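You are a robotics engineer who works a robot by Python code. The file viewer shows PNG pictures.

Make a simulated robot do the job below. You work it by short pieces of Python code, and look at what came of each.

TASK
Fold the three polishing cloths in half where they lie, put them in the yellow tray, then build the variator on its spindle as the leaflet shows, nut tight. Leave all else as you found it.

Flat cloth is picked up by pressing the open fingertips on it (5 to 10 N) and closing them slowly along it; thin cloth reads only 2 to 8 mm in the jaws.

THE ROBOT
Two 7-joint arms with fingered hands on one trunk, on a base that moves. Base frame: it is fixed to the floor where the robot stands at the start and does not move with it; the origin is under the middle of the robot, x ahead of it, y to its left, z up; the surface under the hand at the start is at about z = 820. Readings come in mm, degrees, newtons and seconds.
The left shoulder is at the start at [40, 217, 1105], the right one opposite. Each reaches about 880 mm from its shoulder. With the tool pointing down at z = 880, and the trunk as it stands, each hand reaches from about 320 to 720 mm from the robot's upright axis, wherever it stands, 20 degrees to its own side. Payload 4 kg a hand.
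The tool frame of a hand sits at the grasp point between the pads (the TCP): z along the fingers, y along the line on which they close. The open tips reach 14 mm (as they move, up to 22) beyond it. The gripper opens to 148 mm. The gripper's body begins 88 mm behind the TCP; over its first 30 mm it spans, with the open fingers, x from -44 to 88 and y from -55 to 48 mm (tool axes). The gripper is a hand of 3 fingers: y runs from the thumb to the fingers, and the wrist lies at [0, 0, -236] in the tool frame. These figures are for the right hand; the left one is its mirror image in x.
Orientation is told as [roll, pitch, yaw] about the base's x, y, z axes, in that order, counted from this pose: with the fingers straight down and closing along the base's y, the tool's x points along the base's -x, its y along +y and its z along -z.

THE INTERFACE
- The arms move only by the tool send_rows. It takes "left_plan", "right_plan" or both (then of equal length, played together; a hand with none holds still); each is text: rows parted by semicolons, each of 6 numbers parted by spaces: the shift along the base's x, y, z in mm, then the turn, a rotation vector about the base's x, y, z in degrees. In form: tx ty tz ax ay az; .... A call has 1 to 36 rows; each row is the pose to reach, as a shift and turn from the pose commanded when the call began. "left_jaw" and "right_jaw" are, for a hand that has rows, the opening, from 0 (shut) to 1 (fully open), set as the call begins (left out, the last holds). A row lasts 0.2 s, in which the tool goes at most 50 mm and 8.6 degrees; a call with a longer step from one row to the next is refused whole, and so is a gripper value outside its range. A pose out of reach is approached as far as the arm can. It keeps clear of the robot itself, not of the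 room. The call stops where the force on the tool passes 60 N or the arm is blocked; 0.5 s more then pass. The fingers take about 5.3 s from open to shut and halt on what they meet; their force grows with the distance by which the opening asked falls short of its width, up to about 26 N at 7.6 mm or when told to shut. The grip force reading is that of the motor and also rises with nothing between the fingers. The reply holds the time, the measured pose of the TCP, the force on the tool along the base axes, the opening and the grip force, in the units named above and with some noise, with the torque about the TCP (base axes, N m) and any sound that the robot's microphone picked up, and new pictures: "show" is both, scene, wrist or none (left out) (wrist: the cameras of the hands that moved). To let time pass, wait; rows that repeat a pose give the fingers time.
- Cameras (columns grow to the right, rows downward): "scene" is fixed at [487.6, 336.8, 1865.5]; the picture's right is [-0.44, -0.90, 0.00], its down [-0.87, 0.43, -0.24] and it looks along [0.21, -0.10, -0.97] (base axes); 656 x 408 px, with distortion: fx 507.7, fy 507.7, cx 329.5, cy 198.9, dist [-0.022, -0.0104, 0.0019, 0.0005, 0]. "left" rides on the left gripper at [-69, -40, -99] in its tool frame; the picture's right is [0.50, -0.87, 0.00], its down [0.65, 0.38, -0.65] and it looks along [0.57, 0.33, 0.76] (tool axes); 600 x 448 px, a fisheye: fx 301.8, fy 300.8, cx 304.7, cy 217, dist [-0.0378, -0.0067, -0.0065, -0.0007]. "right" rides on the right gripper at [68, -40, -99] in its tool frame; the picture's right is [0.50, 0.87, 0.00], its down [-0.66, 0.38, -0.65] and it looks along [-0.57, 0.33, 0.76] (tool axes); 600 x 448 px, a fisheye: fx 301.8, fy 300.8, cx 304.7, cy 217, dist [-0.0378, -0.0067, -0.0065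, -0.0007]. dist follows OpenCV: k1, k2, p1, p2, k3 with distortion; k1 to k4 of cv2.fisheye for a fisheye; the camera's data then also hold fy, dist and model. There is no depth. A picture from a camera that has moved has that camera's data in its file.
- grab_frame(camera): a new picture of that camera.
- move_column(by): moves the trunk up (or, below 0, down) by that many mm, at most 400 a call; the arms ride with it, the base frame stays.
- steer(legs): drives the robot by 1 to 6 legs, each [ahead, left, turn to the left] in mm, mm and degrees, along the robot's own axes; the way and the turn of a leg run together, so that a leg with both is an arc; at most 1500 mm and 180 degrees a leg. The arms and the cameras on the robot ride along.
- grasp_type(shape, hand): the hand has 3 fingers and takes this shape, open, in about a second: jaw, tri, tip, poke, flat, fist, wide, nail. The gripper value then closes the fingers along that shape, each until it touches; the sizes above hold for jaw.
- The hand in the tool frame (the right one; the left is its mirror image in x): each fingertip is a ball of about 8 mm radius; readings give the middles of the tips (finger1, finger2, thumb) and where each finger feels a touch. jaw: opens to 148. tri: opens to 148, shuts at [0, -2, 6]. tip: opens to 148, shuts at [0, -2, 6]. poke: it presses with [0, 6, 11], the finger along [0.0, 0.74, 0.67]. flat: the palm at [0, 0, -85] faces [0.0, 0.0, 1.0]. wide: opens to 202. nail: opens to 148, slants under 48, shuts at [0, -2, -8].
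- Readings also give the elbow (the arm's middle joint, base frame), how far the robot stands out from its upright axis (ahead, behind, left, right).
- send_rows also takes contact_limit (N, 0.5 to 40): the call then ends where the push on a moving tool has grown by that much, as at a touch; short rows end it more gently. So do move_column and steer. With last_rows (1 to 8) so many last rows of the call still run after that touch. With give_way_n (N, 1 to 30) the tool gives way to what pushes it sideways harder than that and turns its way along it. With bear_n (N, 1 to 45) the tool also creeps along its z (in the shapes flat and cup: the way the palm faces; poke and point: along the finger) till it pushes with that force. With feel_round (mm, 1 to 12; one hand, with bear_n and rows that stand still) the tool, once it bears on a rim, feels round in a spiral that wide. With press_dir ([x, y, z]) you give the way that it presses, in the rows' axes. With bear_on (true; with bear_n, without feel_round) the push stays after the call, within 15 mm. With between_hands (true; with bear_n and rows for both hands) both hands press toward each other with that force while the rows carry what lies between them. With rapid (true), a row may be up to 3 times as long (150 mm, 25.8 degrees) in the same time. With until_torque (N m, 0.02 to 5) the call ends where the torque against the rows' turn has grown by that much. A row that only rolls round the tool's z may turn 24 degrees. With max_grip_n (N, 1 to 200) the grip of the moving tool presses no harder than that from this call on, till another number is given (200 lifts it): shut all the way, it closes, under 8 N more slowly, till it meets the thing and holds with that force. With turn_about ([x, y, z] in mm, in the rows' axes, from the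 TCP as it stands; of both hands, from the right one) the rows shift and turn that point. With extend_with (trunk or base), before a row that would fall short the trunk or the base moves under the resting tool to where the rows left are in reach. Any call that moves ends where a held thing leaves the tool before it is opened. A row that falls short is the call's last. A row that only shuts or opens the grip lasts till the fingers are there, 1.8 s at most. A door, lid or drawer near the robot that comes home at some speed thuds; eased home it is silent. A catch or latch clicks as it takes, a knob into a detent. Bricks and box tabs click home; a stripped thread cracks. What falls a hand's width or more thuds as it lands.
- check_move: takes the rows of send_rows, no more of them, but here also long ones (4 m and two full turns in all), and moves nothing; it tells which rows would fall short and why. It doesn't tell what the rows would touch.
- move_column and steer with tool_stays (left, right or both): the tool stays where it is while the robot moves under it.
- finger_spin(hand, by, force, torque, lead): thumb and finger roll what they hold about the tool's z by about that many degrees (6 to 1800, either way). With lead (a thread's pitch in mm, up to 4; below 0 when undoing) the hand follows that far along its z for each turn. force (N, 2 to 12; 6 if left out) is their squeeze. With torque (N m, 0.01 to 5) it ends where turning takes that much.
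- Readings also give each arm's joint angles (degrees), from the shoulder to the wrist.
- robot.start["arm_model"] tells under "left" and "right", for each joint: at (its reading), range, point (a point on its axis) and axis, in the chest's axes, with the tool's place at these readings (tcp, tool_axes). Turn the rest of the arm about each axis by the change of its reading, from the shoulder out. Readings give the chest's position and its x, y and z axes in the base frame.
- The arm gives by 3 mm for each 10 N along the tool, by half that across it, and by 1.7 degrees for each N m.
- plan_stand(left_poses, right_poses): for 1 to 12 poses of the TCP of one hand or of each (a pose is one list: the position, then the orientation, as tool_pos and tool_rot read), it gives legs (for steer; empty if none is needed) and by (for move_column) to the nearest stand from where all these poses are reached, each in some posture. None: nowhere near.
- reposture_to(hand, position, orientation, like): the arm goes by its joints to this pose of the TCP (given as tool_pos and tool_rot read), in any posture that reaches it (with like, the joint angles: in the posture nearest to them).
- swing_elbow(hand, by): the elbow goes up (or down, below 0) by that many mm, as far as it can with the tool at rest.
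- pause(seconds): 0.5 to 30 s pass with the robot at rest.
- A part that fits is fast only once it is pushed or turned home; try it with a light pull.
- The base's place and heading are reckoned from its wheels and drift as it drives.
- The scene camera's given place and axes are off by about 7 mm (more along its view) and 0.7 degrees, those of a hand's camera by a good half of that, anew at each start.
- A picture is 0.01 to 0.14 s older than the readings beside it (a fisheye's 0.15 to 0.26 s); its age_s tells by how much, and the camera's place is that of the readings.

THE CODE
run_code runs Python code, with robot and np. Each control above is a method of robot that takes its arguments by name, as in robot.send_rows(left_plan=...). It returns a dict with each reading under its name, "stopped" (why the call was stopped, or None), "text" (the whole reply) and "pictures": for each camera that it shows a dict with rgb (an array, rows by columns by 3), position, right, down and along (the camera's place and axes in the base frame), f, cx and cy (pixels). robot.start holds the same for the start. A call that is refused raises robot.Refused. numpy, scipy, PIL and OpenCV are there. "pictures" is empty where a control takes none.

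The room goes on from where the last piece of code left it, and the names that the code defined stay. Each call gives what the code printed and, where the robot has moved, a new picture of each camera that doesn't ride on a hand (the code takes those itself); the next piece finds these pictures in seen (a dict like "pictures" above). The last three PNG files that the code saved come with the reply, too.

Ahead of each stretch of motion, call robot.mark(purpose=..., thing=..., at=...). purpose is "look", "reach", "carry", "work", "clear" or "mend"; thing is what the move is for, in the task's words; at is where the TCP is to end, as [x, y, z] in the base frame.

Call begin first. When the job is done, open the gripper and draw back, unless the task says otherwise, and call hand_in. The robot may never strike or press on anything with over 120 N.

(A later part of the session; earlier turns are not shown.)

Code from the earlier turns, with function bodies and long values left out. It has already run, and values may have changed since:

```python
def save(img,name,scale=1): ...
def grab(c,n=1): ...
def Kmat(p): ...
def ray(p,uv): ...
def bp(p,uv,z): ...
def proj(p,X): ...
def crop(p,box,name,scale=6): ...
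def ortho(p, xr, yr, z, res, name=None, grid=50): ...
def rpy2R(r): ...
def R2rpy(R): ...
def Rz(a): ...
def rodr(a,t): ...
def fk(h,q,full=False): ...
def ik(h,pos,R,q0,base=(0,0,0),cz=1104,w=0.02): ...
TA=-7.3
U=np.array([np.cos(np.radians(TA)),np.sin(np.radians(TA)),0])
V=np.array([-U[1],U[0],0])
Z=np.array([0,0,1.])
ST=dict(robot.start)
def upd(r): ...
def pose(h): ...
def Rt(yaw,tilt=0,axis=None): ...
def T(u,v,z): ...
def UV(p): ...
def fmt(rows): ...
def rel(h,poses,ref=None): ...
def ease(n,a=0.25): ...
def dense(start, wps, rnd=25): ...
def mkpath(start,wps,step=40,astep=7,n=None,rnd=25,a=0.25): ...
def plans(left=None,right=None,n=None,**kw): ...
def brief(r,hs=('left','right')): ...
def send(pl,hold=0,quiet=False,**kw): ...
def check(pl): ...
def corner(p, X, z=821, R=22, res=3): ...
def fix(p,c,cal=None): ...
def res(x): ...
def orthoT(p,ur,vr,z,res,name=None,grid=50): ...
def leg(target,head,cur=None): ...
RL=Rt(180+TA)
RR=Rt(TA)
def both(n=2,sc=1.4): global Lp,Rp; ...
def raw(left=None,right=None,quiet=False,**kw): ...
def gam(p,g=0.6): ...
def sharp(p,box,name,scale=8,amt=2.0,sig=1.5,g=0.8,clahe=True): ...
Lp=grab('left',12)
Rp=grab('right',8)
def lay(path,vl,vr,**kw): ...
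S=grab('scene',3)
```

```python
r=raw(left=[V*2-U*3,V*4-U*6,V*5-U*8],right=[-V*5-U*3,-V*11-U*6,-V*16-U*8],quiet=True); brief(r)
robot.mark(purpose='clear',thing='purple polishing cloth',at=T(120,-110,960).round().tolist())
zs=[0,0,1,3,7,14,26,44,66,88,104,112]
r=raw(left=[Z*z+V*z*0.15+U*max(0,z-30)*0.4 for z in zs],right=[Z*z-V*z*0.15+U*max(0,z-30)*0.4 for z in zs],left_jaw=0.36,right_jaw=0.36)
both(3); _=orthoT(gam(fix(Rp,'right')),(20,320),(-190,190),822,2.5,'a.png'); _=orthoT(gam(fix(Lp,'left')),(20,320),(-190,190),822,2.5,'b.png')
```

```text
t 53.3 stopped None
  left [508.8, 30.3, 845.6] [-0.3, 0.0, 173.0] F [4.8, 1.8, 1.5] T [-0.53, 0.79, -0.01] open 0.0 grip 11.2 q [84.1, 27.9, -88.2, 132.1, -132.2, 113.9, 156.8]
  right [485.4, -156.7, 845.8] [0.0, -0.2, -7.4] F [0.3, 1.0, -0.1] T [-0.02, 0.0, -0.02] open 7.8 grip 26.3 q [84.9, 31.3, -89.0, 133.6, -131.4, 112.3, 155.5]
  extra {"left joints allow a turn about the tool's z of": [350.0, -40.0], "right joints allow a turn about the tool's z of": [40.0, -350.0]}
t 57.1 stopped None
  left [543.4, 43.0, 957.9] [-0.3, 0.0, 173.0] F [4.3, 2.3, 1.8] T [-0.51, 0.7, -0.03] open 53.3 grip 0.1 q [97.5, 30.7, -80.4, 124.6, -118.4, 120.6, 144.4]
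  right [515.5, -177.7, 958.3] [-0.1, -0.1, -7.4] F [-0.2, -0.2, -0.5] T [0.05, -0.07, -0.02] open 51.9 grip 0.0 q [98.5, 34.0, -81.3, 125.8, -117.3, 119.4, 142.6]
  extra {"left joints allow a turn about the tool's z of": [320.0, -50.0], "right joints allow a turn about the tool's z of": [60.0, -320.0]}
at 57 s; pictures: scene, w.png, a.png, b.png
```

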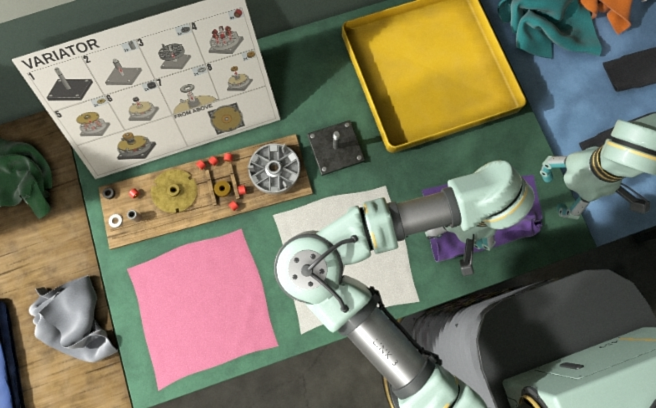

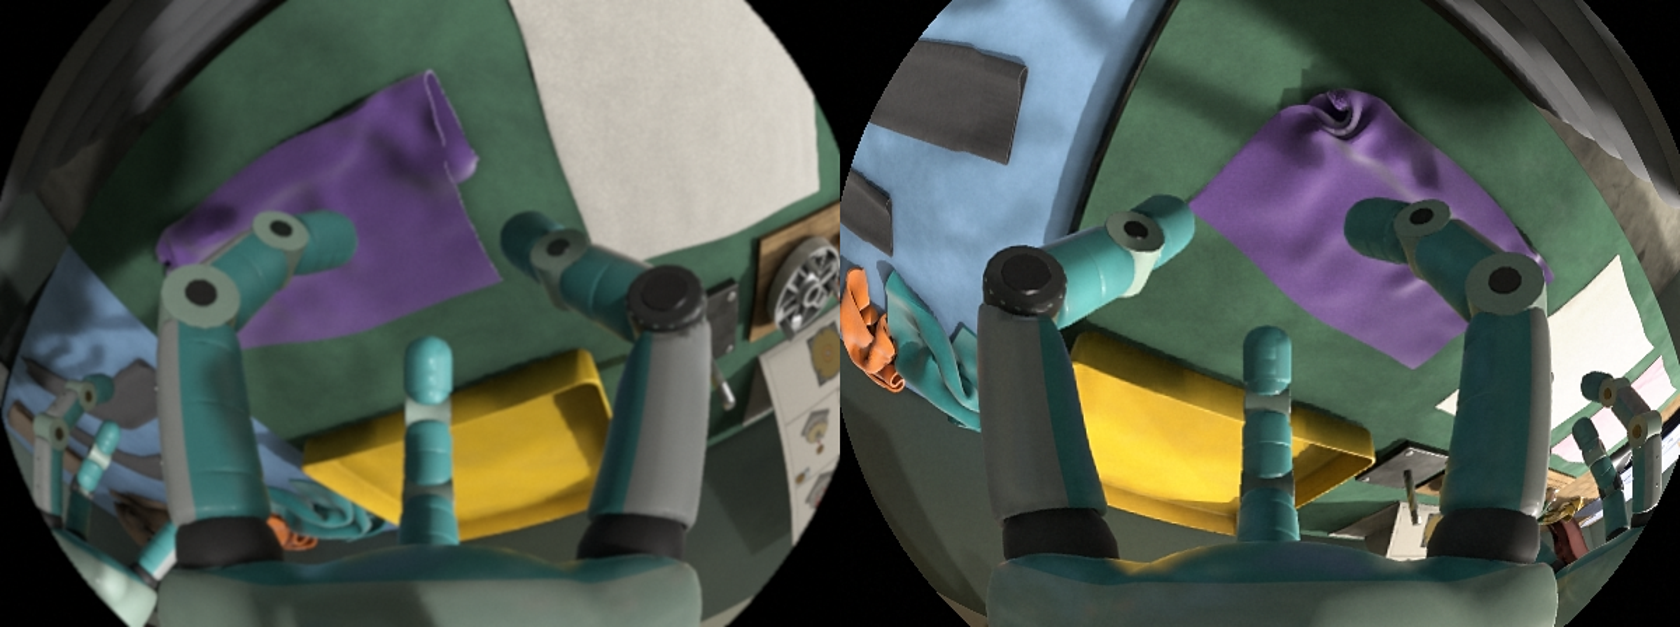

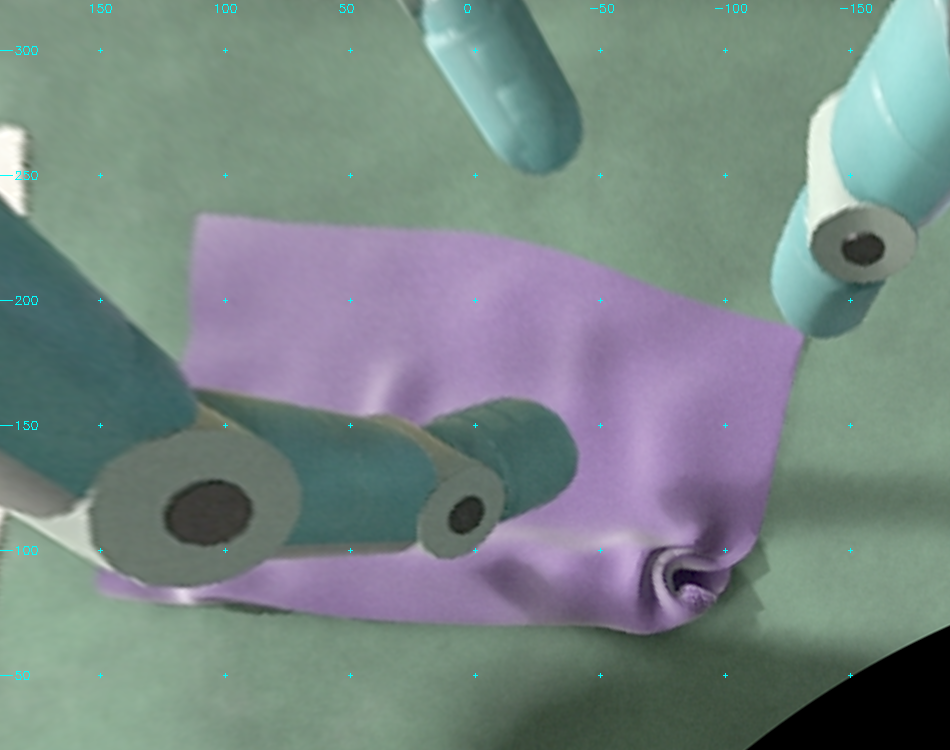

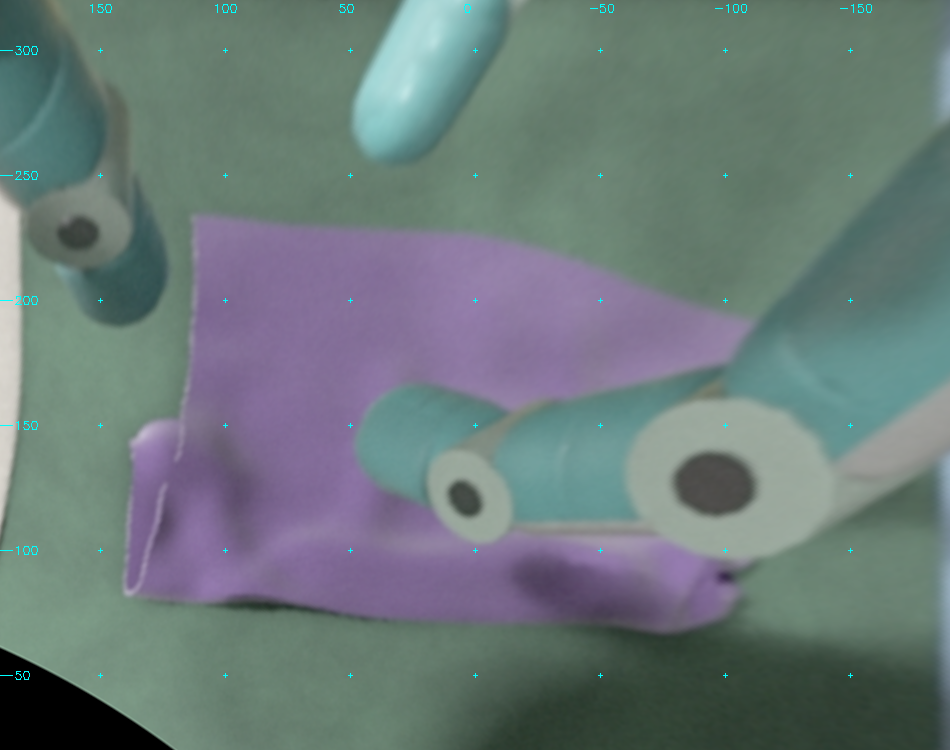

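```python
robot.mark(purpose='mend',thing='purple polishing cloth',at=T(167,-96,835).round().tolist())
Ra=Rt(TA-14); La=Rt(180+TA-3)
r=send(plans(left=[(T(202,82,880),La),(T(202,82,846),La)],right=[(T(167,-96,880),Ra),(T(167,-96,846),Ra)],step=25,rnd=15),left_jaw=0.25,right_jaw=0.25)
both(3); _=orthoT(gam(fix(Rp,'right')),(100,260),(-180,-20),822,4,'a.png',grid=10); _=orthoT(gam(fix(Lp,'left')),(120,280),(0,160),822,4,'b.png',grid=10)
```

```text
t 58.6 stopped None
  left [616.4, 3.7, 846.2] [0.4, 0.1, 169.4] F [4.7, 2.4, 2.6] T [-0.52, 0.77, -0.01] open 35.8 grip 0.1 q [86.7, 25.5, -89.6, 108.3, -128.4, 108.8, 134.6]
  right [558.9, -168.6, 845.6] [0.1, 0.0, -21.1] F [-0.1, -0.1, 0.4] T [0.03, -0.03, 0.01] open 37.4 grip 0.0 q [84.9, 31.4, -87.7, 118.3, -130.7, 111.7, 154.0]
  extra {"left joints allow a turn about the tool's z of": [320.0, -60.0], "right joints allow a turn about the tool's z of": [40.0, -340.0]}
at 59 s; pictures: scene, w.png, a.png, b.png
```

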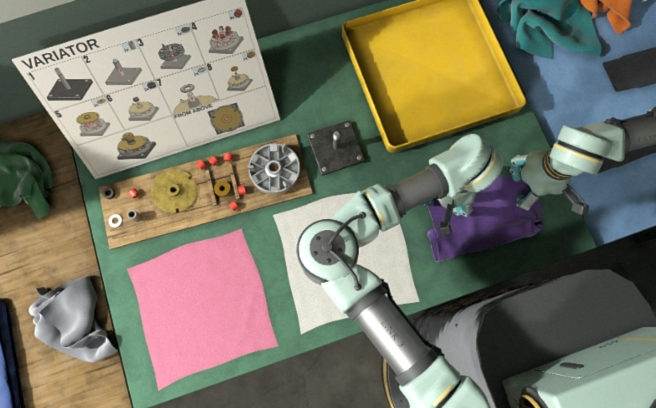

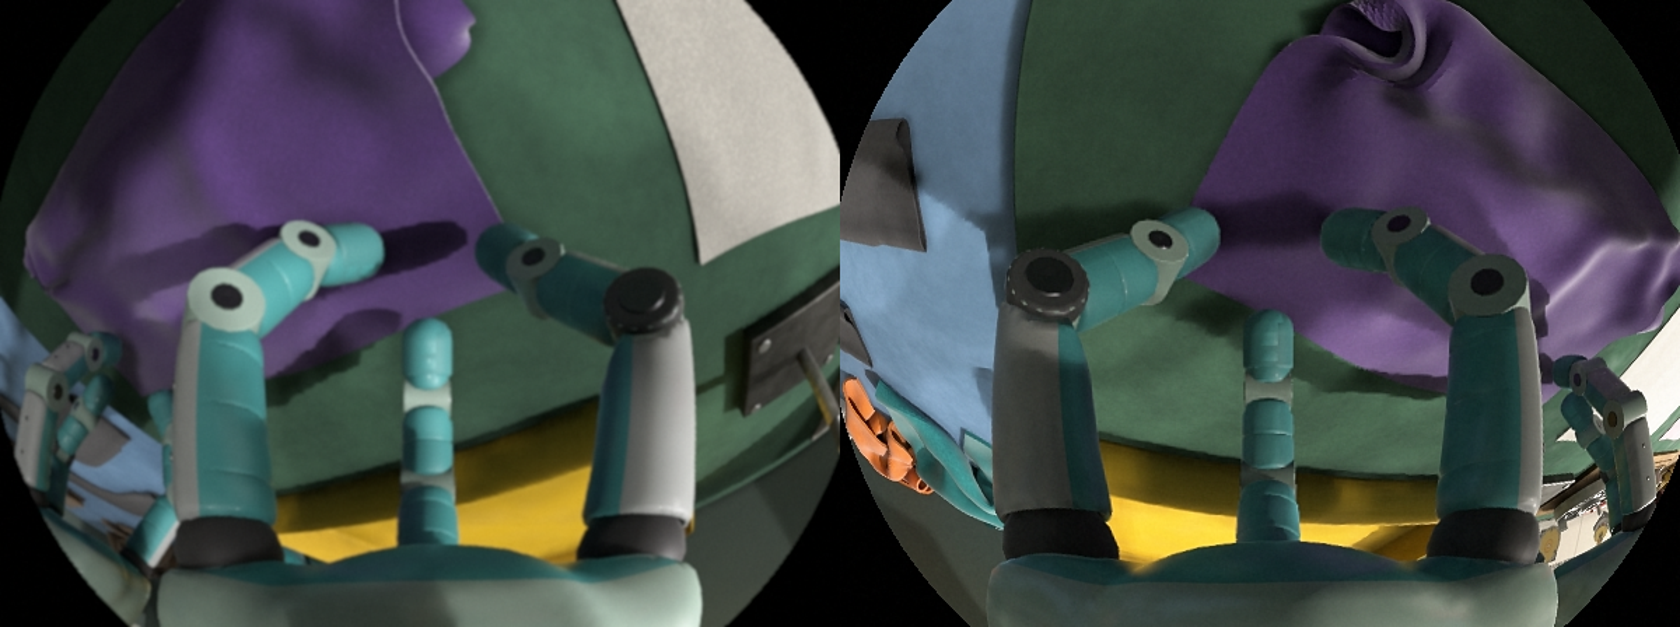

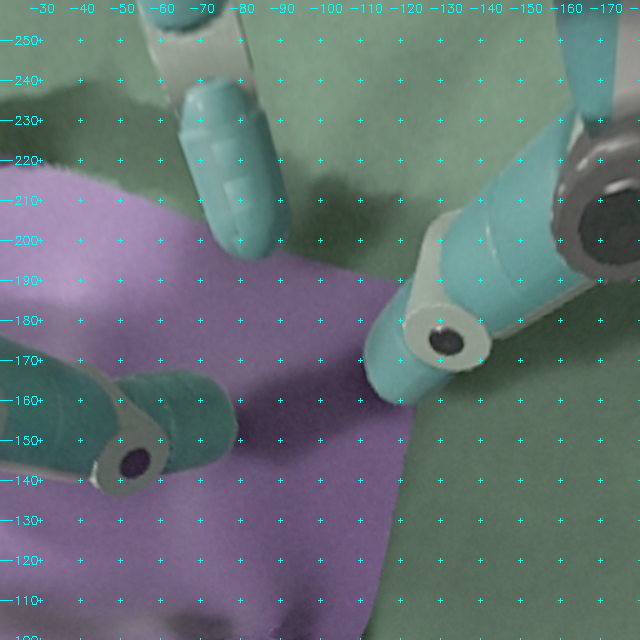

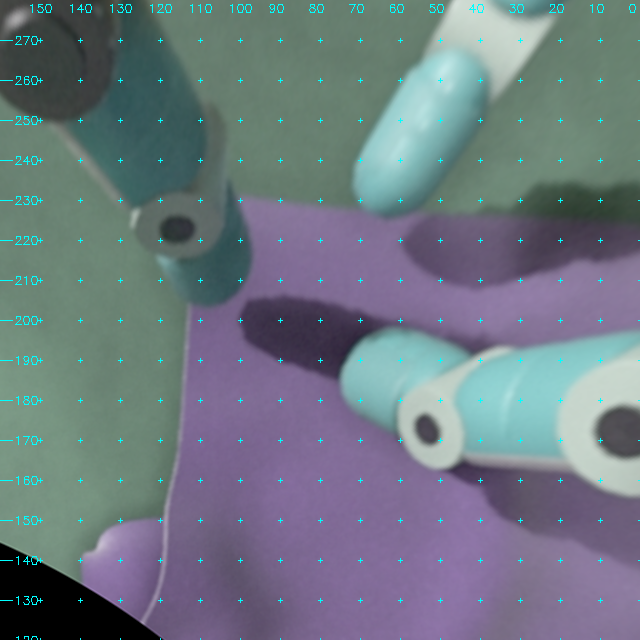

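```python
def tostep(h,target,fr):
    d=np.array(target)-pose(h)[0]; return [d*f for f in fr]
r=raw(left=tostep('left',T(198,82,833),(0.55,0.85,1)),right=tostep('right',T(165,-96,834),(0.55,0.85,1)))
```

```text
t 59.8 stopped None
  left [613.6, 3.4, 835.5] [0.4, 0.5, 169.4] F [7.5, 1.8, 8.0] T [-0.36, 0.74, -0.07] open 36.4 grip 0.1 q [85.5, 25.5, -90.0, 109.0, -129.7, 108.0, 135.7]
  right [557.3, -167.9, 836.1] [0.2, 0.0, -21.1] F [0.6, -0.6, 4.0] T [0.15, 0.11, -0.02] open 37.0 grip 0.0 q [83.7, 31.4, -88.2, 118.5, -131.8, 111.0, 154.6]
  extra {"left joints allow a turn about the tool's z of": [320.0, -60.0], "right joints allow a turn about the tool's z of": [40.0, -340.0]}
at 60 s; pictures: scene
```

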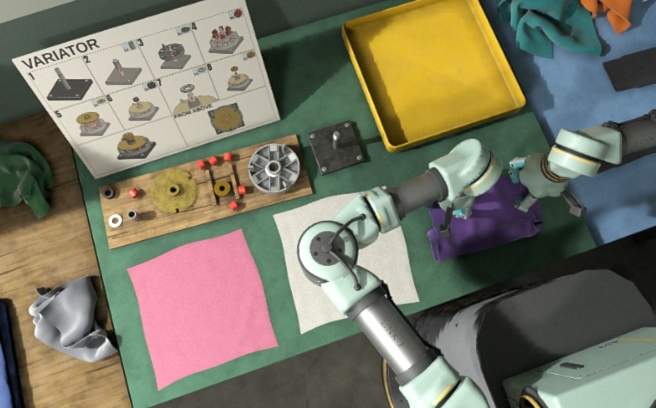

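```python
f=[min(1,(i+1)/6) for i in range(8)]
r=raw(left=[-V*7*t for t in f],right=[V*7*t-Z*1 for t in f],left_jaw=0,right_jaw=0,max_grip_n=12)
print(ST['left_fingertips'],ST['right_fingertips'])
zs=(4,10,18,28,40)
r=raw(left=[Z*z for z in zs],right=[Z*z for z in zs])
both(3)
```

```text
t 62.1 stopped None
  left [611.5, -3.9, 834.0] [0.2, 0.3, 169.4] F [4.9, 2.5, 4.9] T [-0.52, 0.76, -0.02] open 10.4 grip 0.0 q [85.3, 24.2, -90.1, 108.3, -129.8, 108.2, 136.2]
  right [557.9, -162.1, 834.3] [0.1, 0.0, -21.2] F [0.0, -1.6, 2.5] T [0.0, 0.01, 0.0] open 10.5 grip 12.0 q [83.5, 30.4, -88.3, 117.9, -132.0, 111.1, 155.1]
  extra {'left_mean force': [4.58, 2.21, 2.93], 'right_mean force': [-1.54, -1.31, 5.71], "left joints allow a turn about the tool's z of": [320.0, -60.0], "right joints allow a turn about the tool's z of": [40.0, -340.0]}
[[-5.1, 1.8, 4.6], [9.8, 5.0, 4.4], [0.2, -12.6, 3.6]] [[4.9, 3.5, 2.6], [-11.4, 5.8, 3.3], [-0.4, -6.8, 4.3]]
t 63.2 stopped stopped in row 4 (left hand): the held thing left the tool; the commanded pose is now the measured one
  left [611.7, -3.0, 855.6] [0.2, 0.2, 169.4] F [4.7, 2.7, 1.8] T [-0.57, 0.75, -0.04] open 0.0 grip 12.1 q [87.7, 24.4, -89.1, 108.7, -128.0, 110.0, 135.5]
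  right [558.2, -161.2, 856.1] [0.2, 0.0, -21.1] F [0.0, -0.4, -0.6] T [0.1, 0.01, 0.0] open 10.4 grip 11.8 q [85.8, 30.3, -86.9, 118.3, -130.0, 112.9, 154.5]
  extra {"left joints allow a turn about the tool's z of": [320.0, -60.0], "right joints allow a turn about the tool's z of": [40.0, -340.0], 'stopped in row 4 (left hand)': 'the held thing left the tool; the commanded pose is now the measured one'}
at 63 s; pictures: scene, w.png
```

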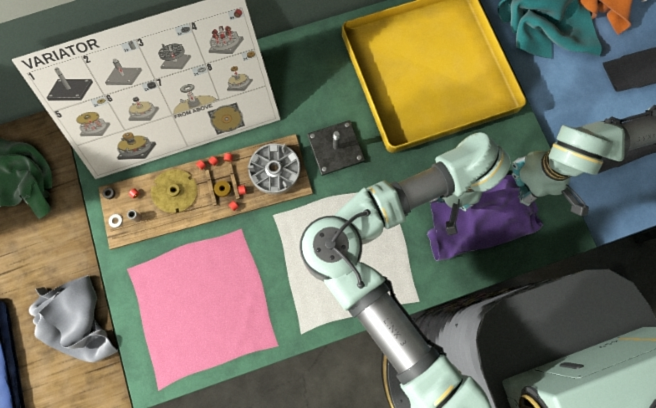

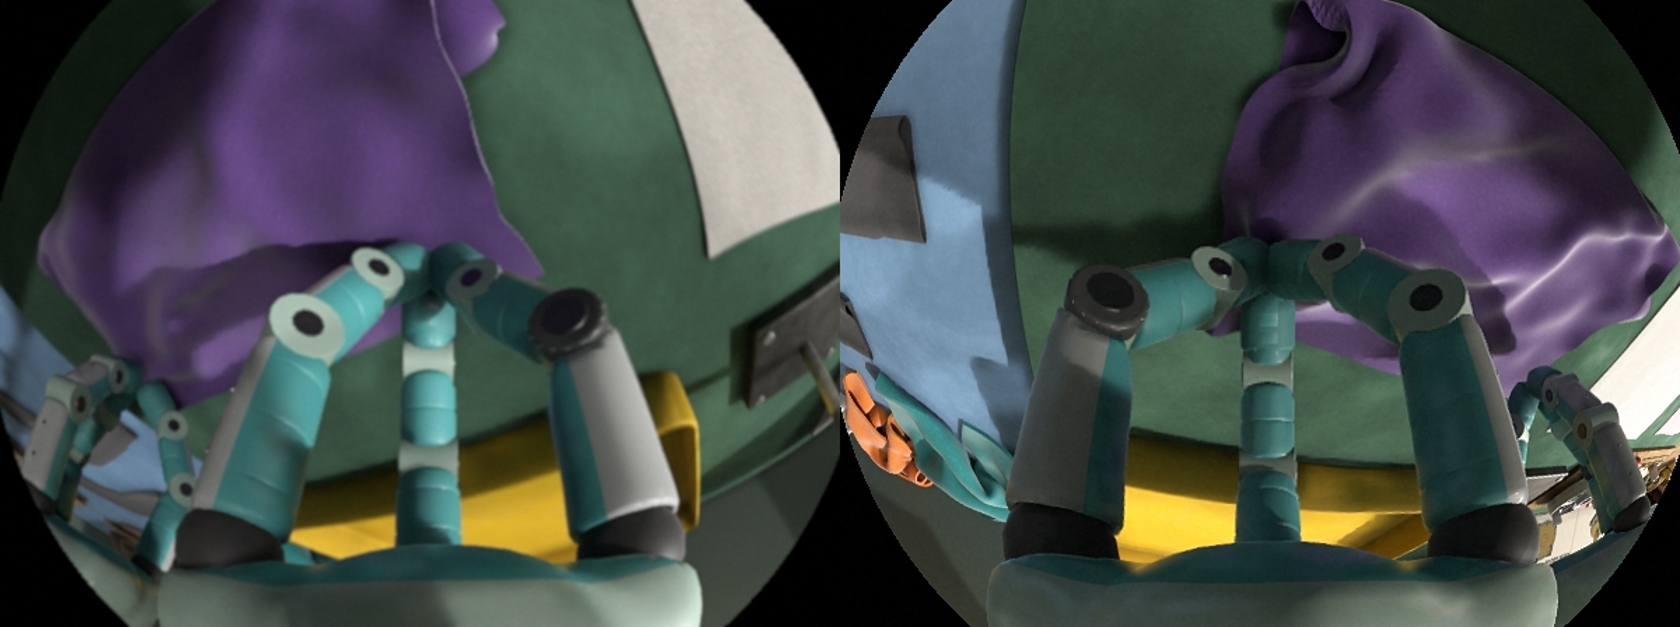

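```python
Lp=grab('left',8); Rp=grab('right',5); S=grab('scene',5)
_=orthoT(gam(fix(Lp,'left')),(120,280),(-20,160),822,5,'a.png',grid=10); sharp(Rp,(200,60,600,330),'b.png',3,amt=0.5,g=0.6); sharp(S,(410,130,570,280),'c.png',6,amt=0.5,g=0.7)
print(ST['left_fingertips'],ST['right_fingertips'])
```

```text
[[-5.2, 3.7, 8.3], [7.5, 3.7, 8.0], [-0.1, -7.2, 7.4]] [[4.9, 3.5, 2.6], [-11.4, 5.8, 3.3], [-0.4, -6.8, 4.3]]
at 66 s; pictures: a.png, b.png, c.png
```

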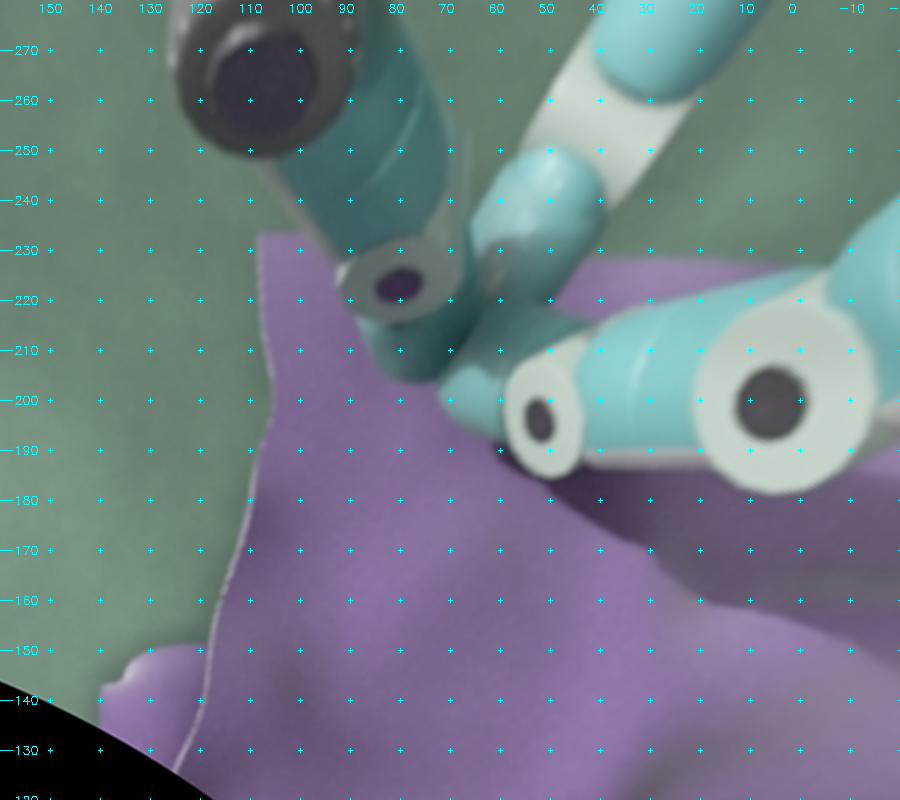

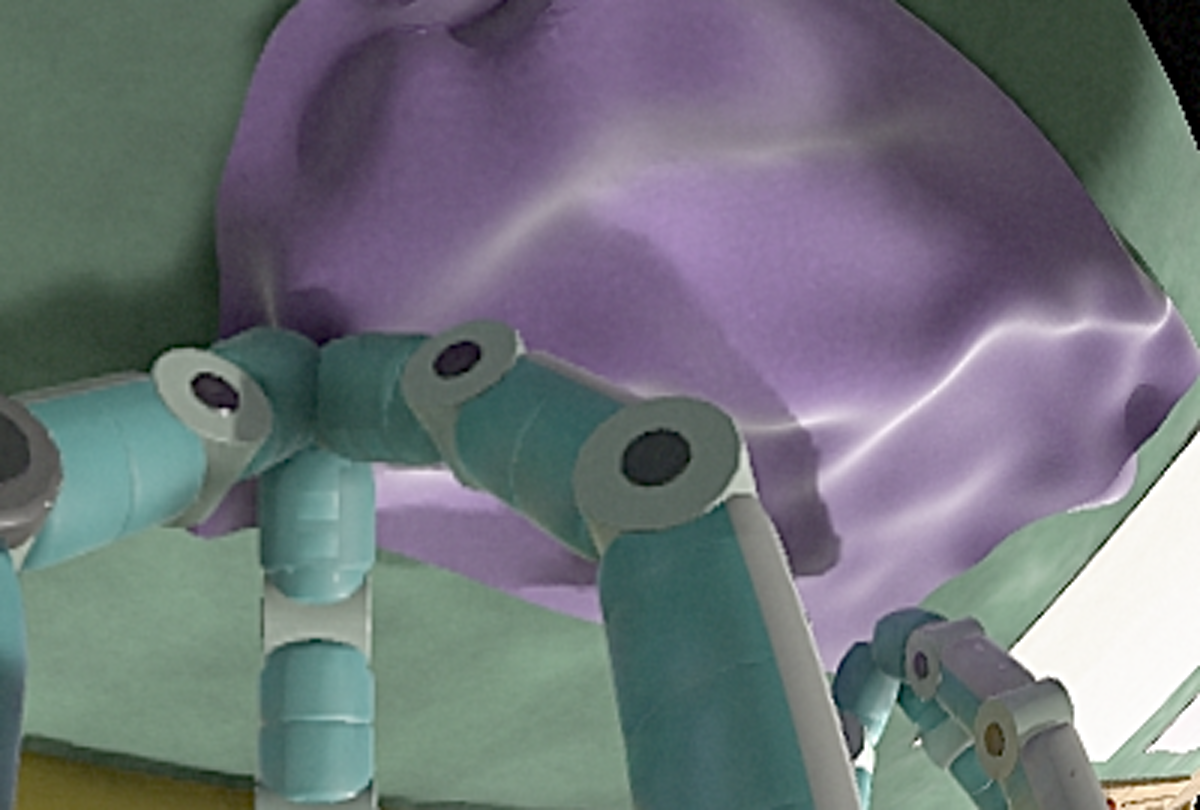

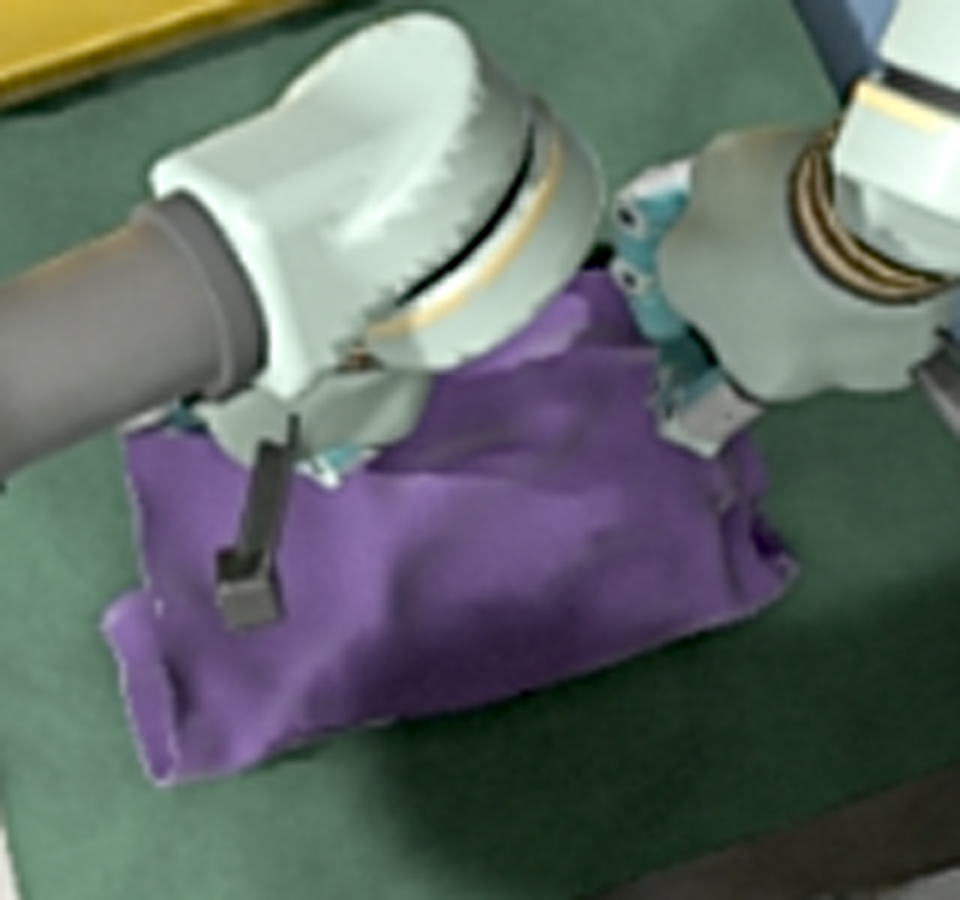

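```python
robot.mark(purpose='mend',thing='purple polishing cloth',at=T(198,74,835).round().tolist())
r=raw(left=tostep('left',T(198,74,831.7),(0.05,0.15,0.25,0.35,0.45,0.55,0.65,0.75,0.9,1)),left_jaw=0.3)
print(ST['left_fingertips'])
```

```text
t 68.2 stopped None
  left [612.0, -4.4, 835.3] [0.4, 0.4, 169.4] F [4.6, 2.1, 9.2] T [-0.56, 0.78, -0.01] open 44.2 grip 0.0 q [85.4, 24.3, -90.0, 108.3, -129.8, 108.2, 136.1]
  extra {"left joints allow a turn about the tool's z of": [320.0, -60.0]}
[[-26.7, 15.4, 5.9], [26.5, 15.3, 5.7], [-0.1, -29.5, 5.4]]
at 68 s; pictures: scene
```

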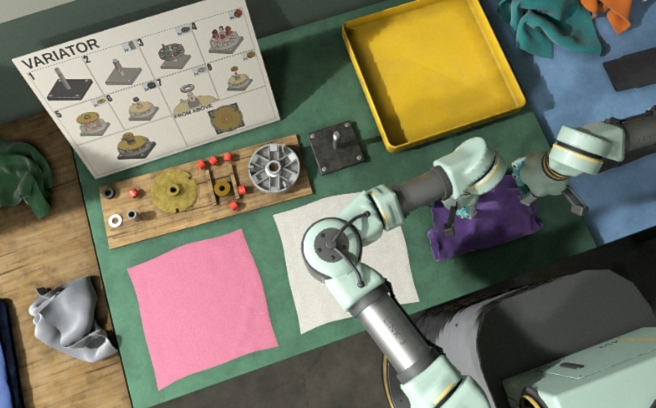

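```python
f=[min(1,(i+1)/4) for i in range(10)]
r=raw(left=[-Z*1.5*t for t in f],left_jaw=0,max_grip_n=12)
print(ST['left_fingertips'])
both(3); sharp(Lp,(170,80,420,290),'a.png',5,amt=1.5,sig=2,g=0.6)
```

```text
t 70.8 stopped None
  left [612.1, -3.2, 832.3] [0.2, 0.3, 169.5] F [4.6, 4.5, 7.4] T [-0.49, 0.68, -0.02] open 16.0 grip 12.2 q [85.1, 24.3, -90.2, 108.2, -130.0, 108.1, 136.2]
  extra {'left_mean force': [4.68, 3.16, 8.44], 'right_mean force': [0.27, -0.17, -0.38], "left joints allow a turn about the tool's z of": [320.0, -60.0]}
[[-11.5, 7.5, 2.0], [11.3, 7.3, 1.6], [0.0, -3.9, 3.4]]
at 71 s; pictures: scene, w.png, a.png
```

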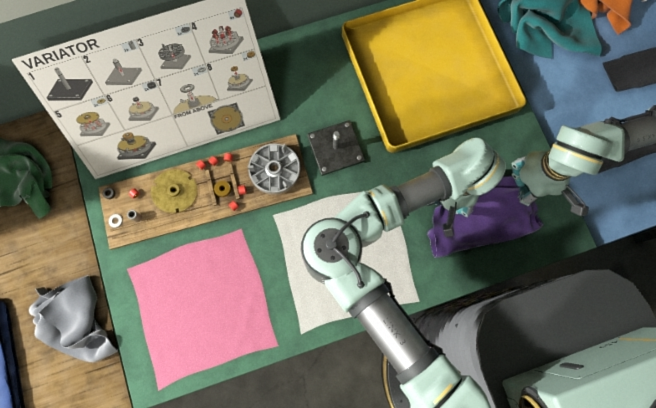

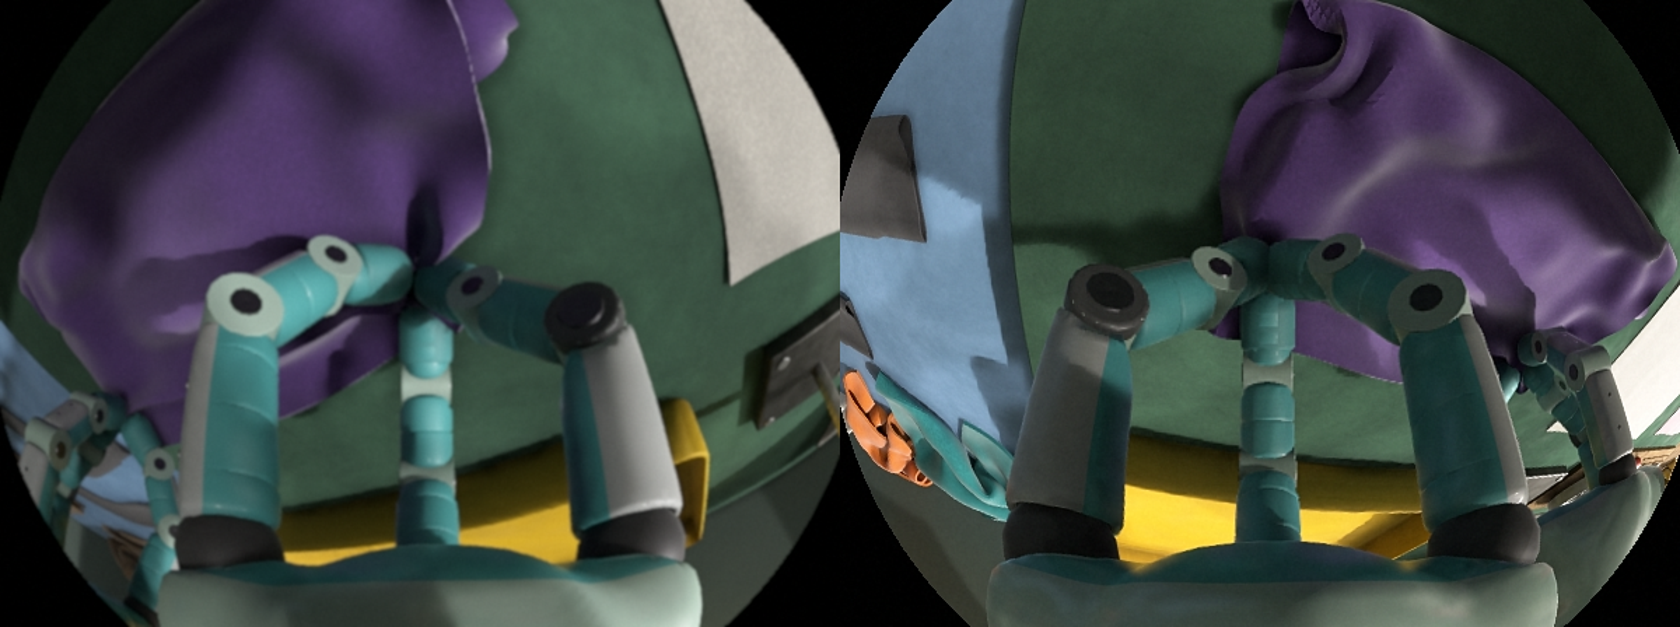

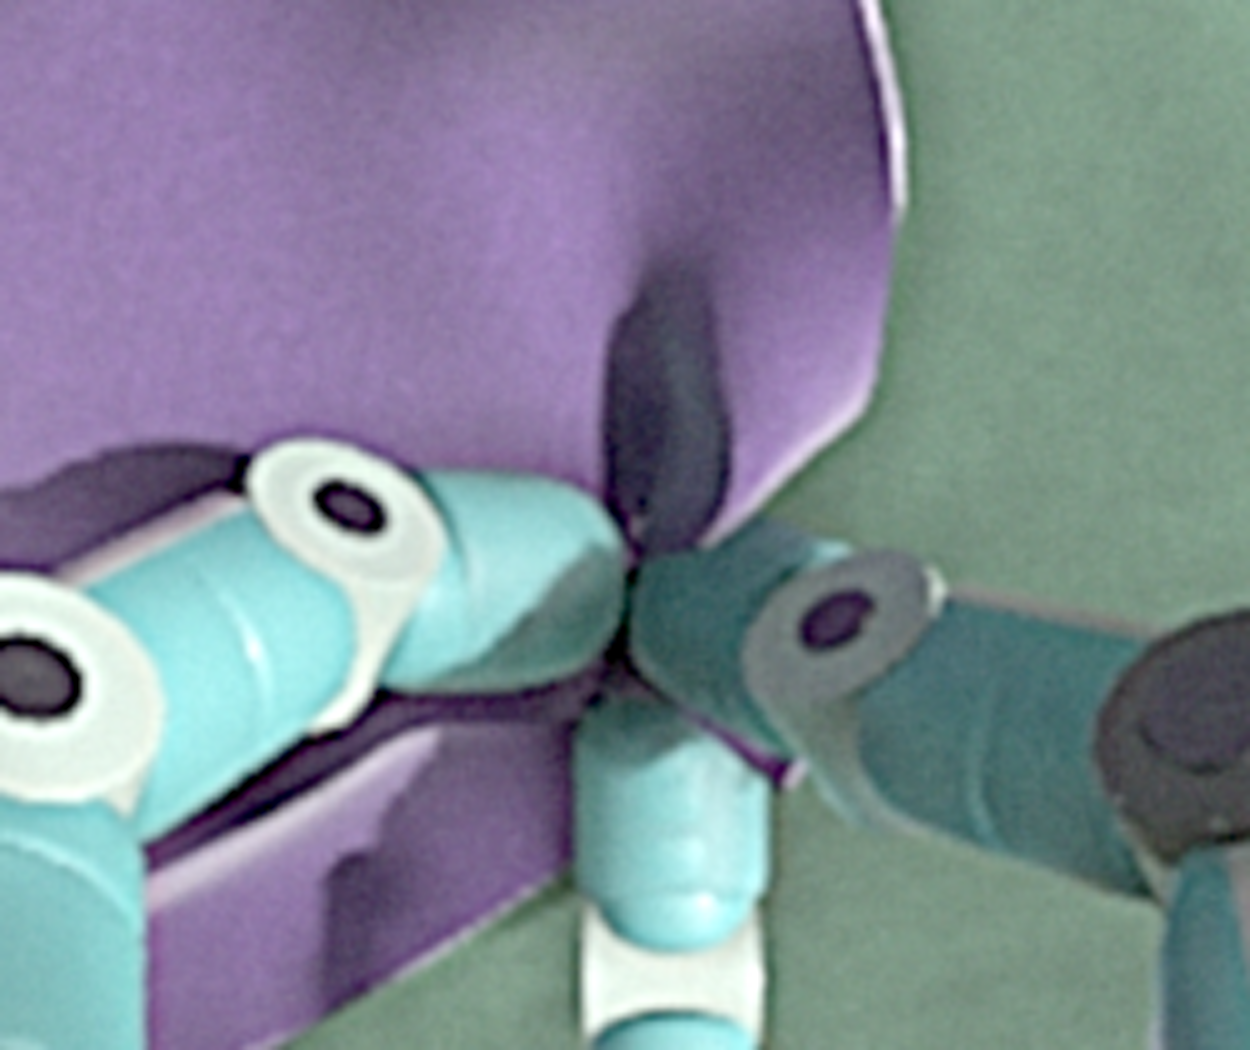

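```python
robot.mark(purpose='mend',thing='purple polishing cloth',at=T(250,-79,1085).round().tolist())
r=send(plans(left=[(T(196,75,870),La),(T(190,84,1000),RL),(T(200,87,1075),RL),(T(255,87,1088),RL)],right=[(T(166,-88,880),Ra),(T(185,-82,1000),RR),(T(200,-79,1075),RR),(T(255,-79,1088),RR)],step=18,a=0.3))
both(3); S=grab('scene',3); crop(S,(370,60,656,300),'a.png',4)
```

```text
t 74.2 stopped None
  left [669.5, 1.8, 1086.0] [0.2, -0.2, 172.5] F [4.4, 2.2, 2.5] T [-0.49, 0.7, -0.02] open 12.5 grip 11.7 q [114.9, 19.6, -88.9, 82.2, -113.2, 127.7, 109.5]
  right [648.8, -162.8, 1088.2] [0.1, -0.1, -7.2] F [-0.4, 0.1, -0.2] T [0.0, -0.08, 0.02] open 10.4 grip 11.9 q [115.6, 21.0, -89.6, 82.9, -112.8, 127.4, 108.9]
  extra {"left joints allow a turn about the tool's z of": [280.0, -80.0], "right joints allow a turn about the tool's z of": [80.0, -280.0]}
at 75 s; pictures: scene, w.png, a.png
```

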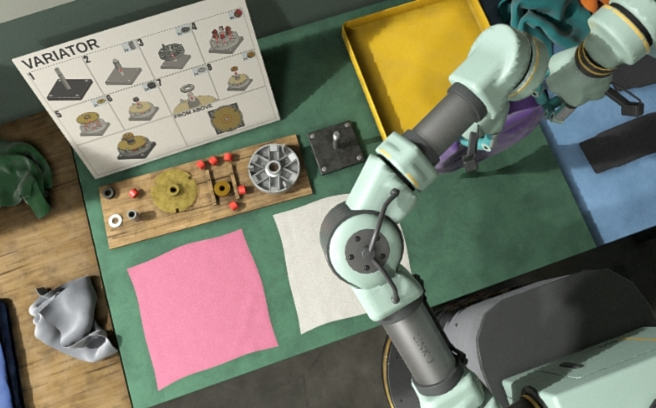

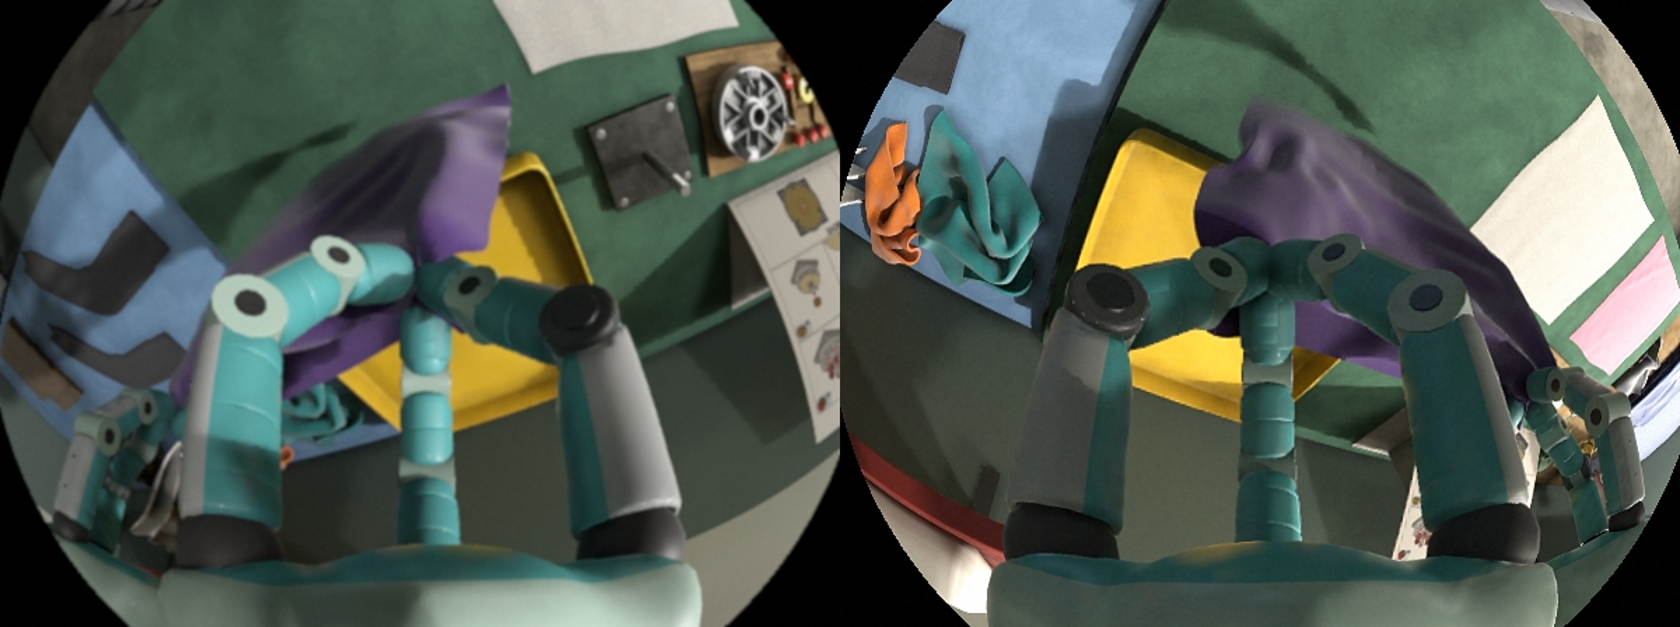

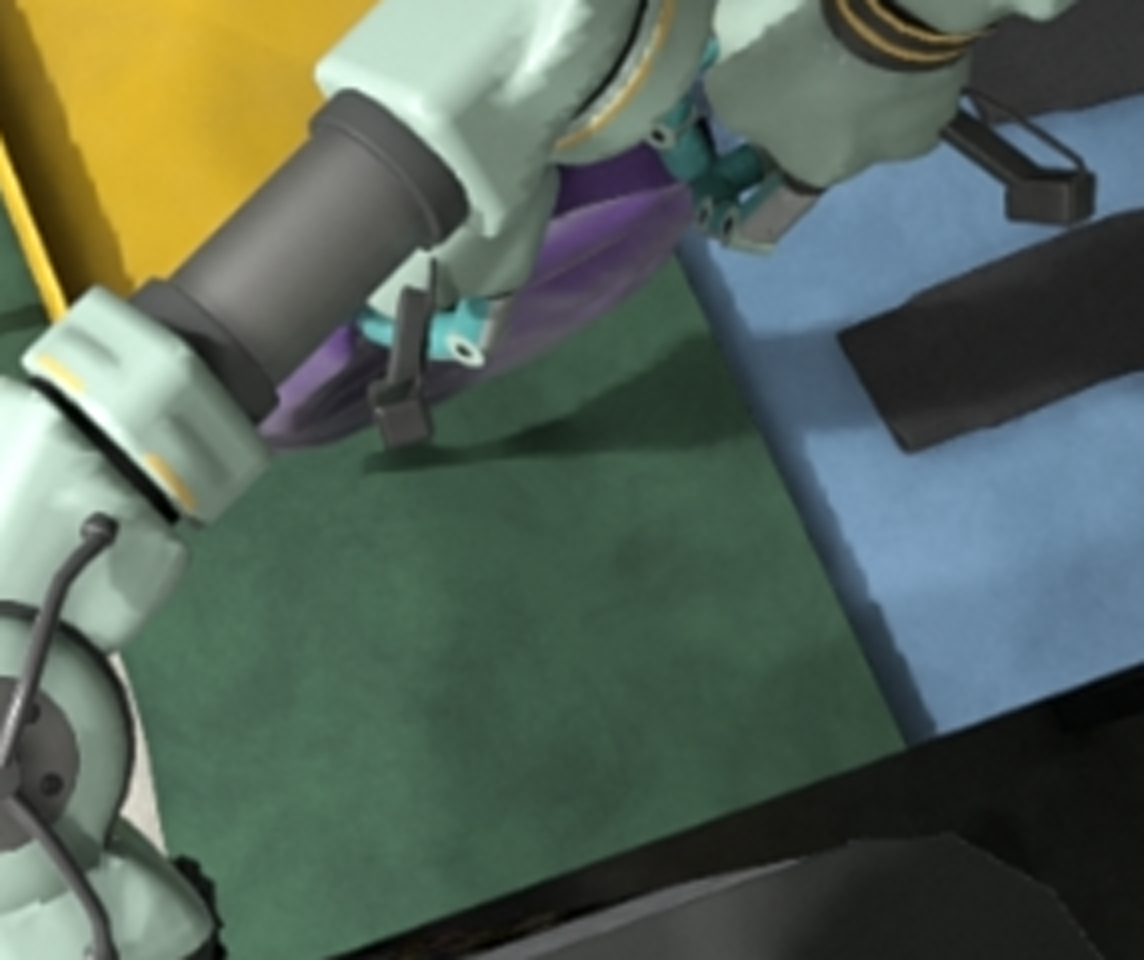

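```python
robot.mark(purpose='work',thing='purple polishing cloth',at=T(105,-79,935).round().tolist())
r=send(lay([(285,1072),(245,1042),(105,935)],87,-79,step=16,rnd=20))
both(3); _=orthoT(gam(fix(Rp,'right')),(20,320),(-190,190),822,2.5,'a.png'); _=orthoT(gam(fix(Lp,'left')),(20,320),(-190,190),822,2.5,'b.png')
```

```text
t 78.3 stopped None
  left [520.9, 20.4, 934.9] [-0.3, 0.1, 172.6] F [4.7, 2.2, 1.6] T [-0.5, 0.78, -0.01] open 12.5 grip 11.8 q [94.6, 26.3, -81.0, 127.6, -120.5, 119.0, 151.8]
  right [499.9, -143.8, 935.2] [0.2, 0.2, -7.2] F [0.4, -0.5, 0.4] T [0.11, 0.06, -0.02] open 10.4 grip 11.9 q [94.9, 28.6, -81.2, 128.5, -119.6, 118.0, 150.8]
  extra {"left joints allow a turn about the tool's z of": [330.0, -50.0], "right joints allow a turn about the tool's z of": [50.0, -330.0]}
at 78 s; pictures: scene, w.png, a.png, b.png
```

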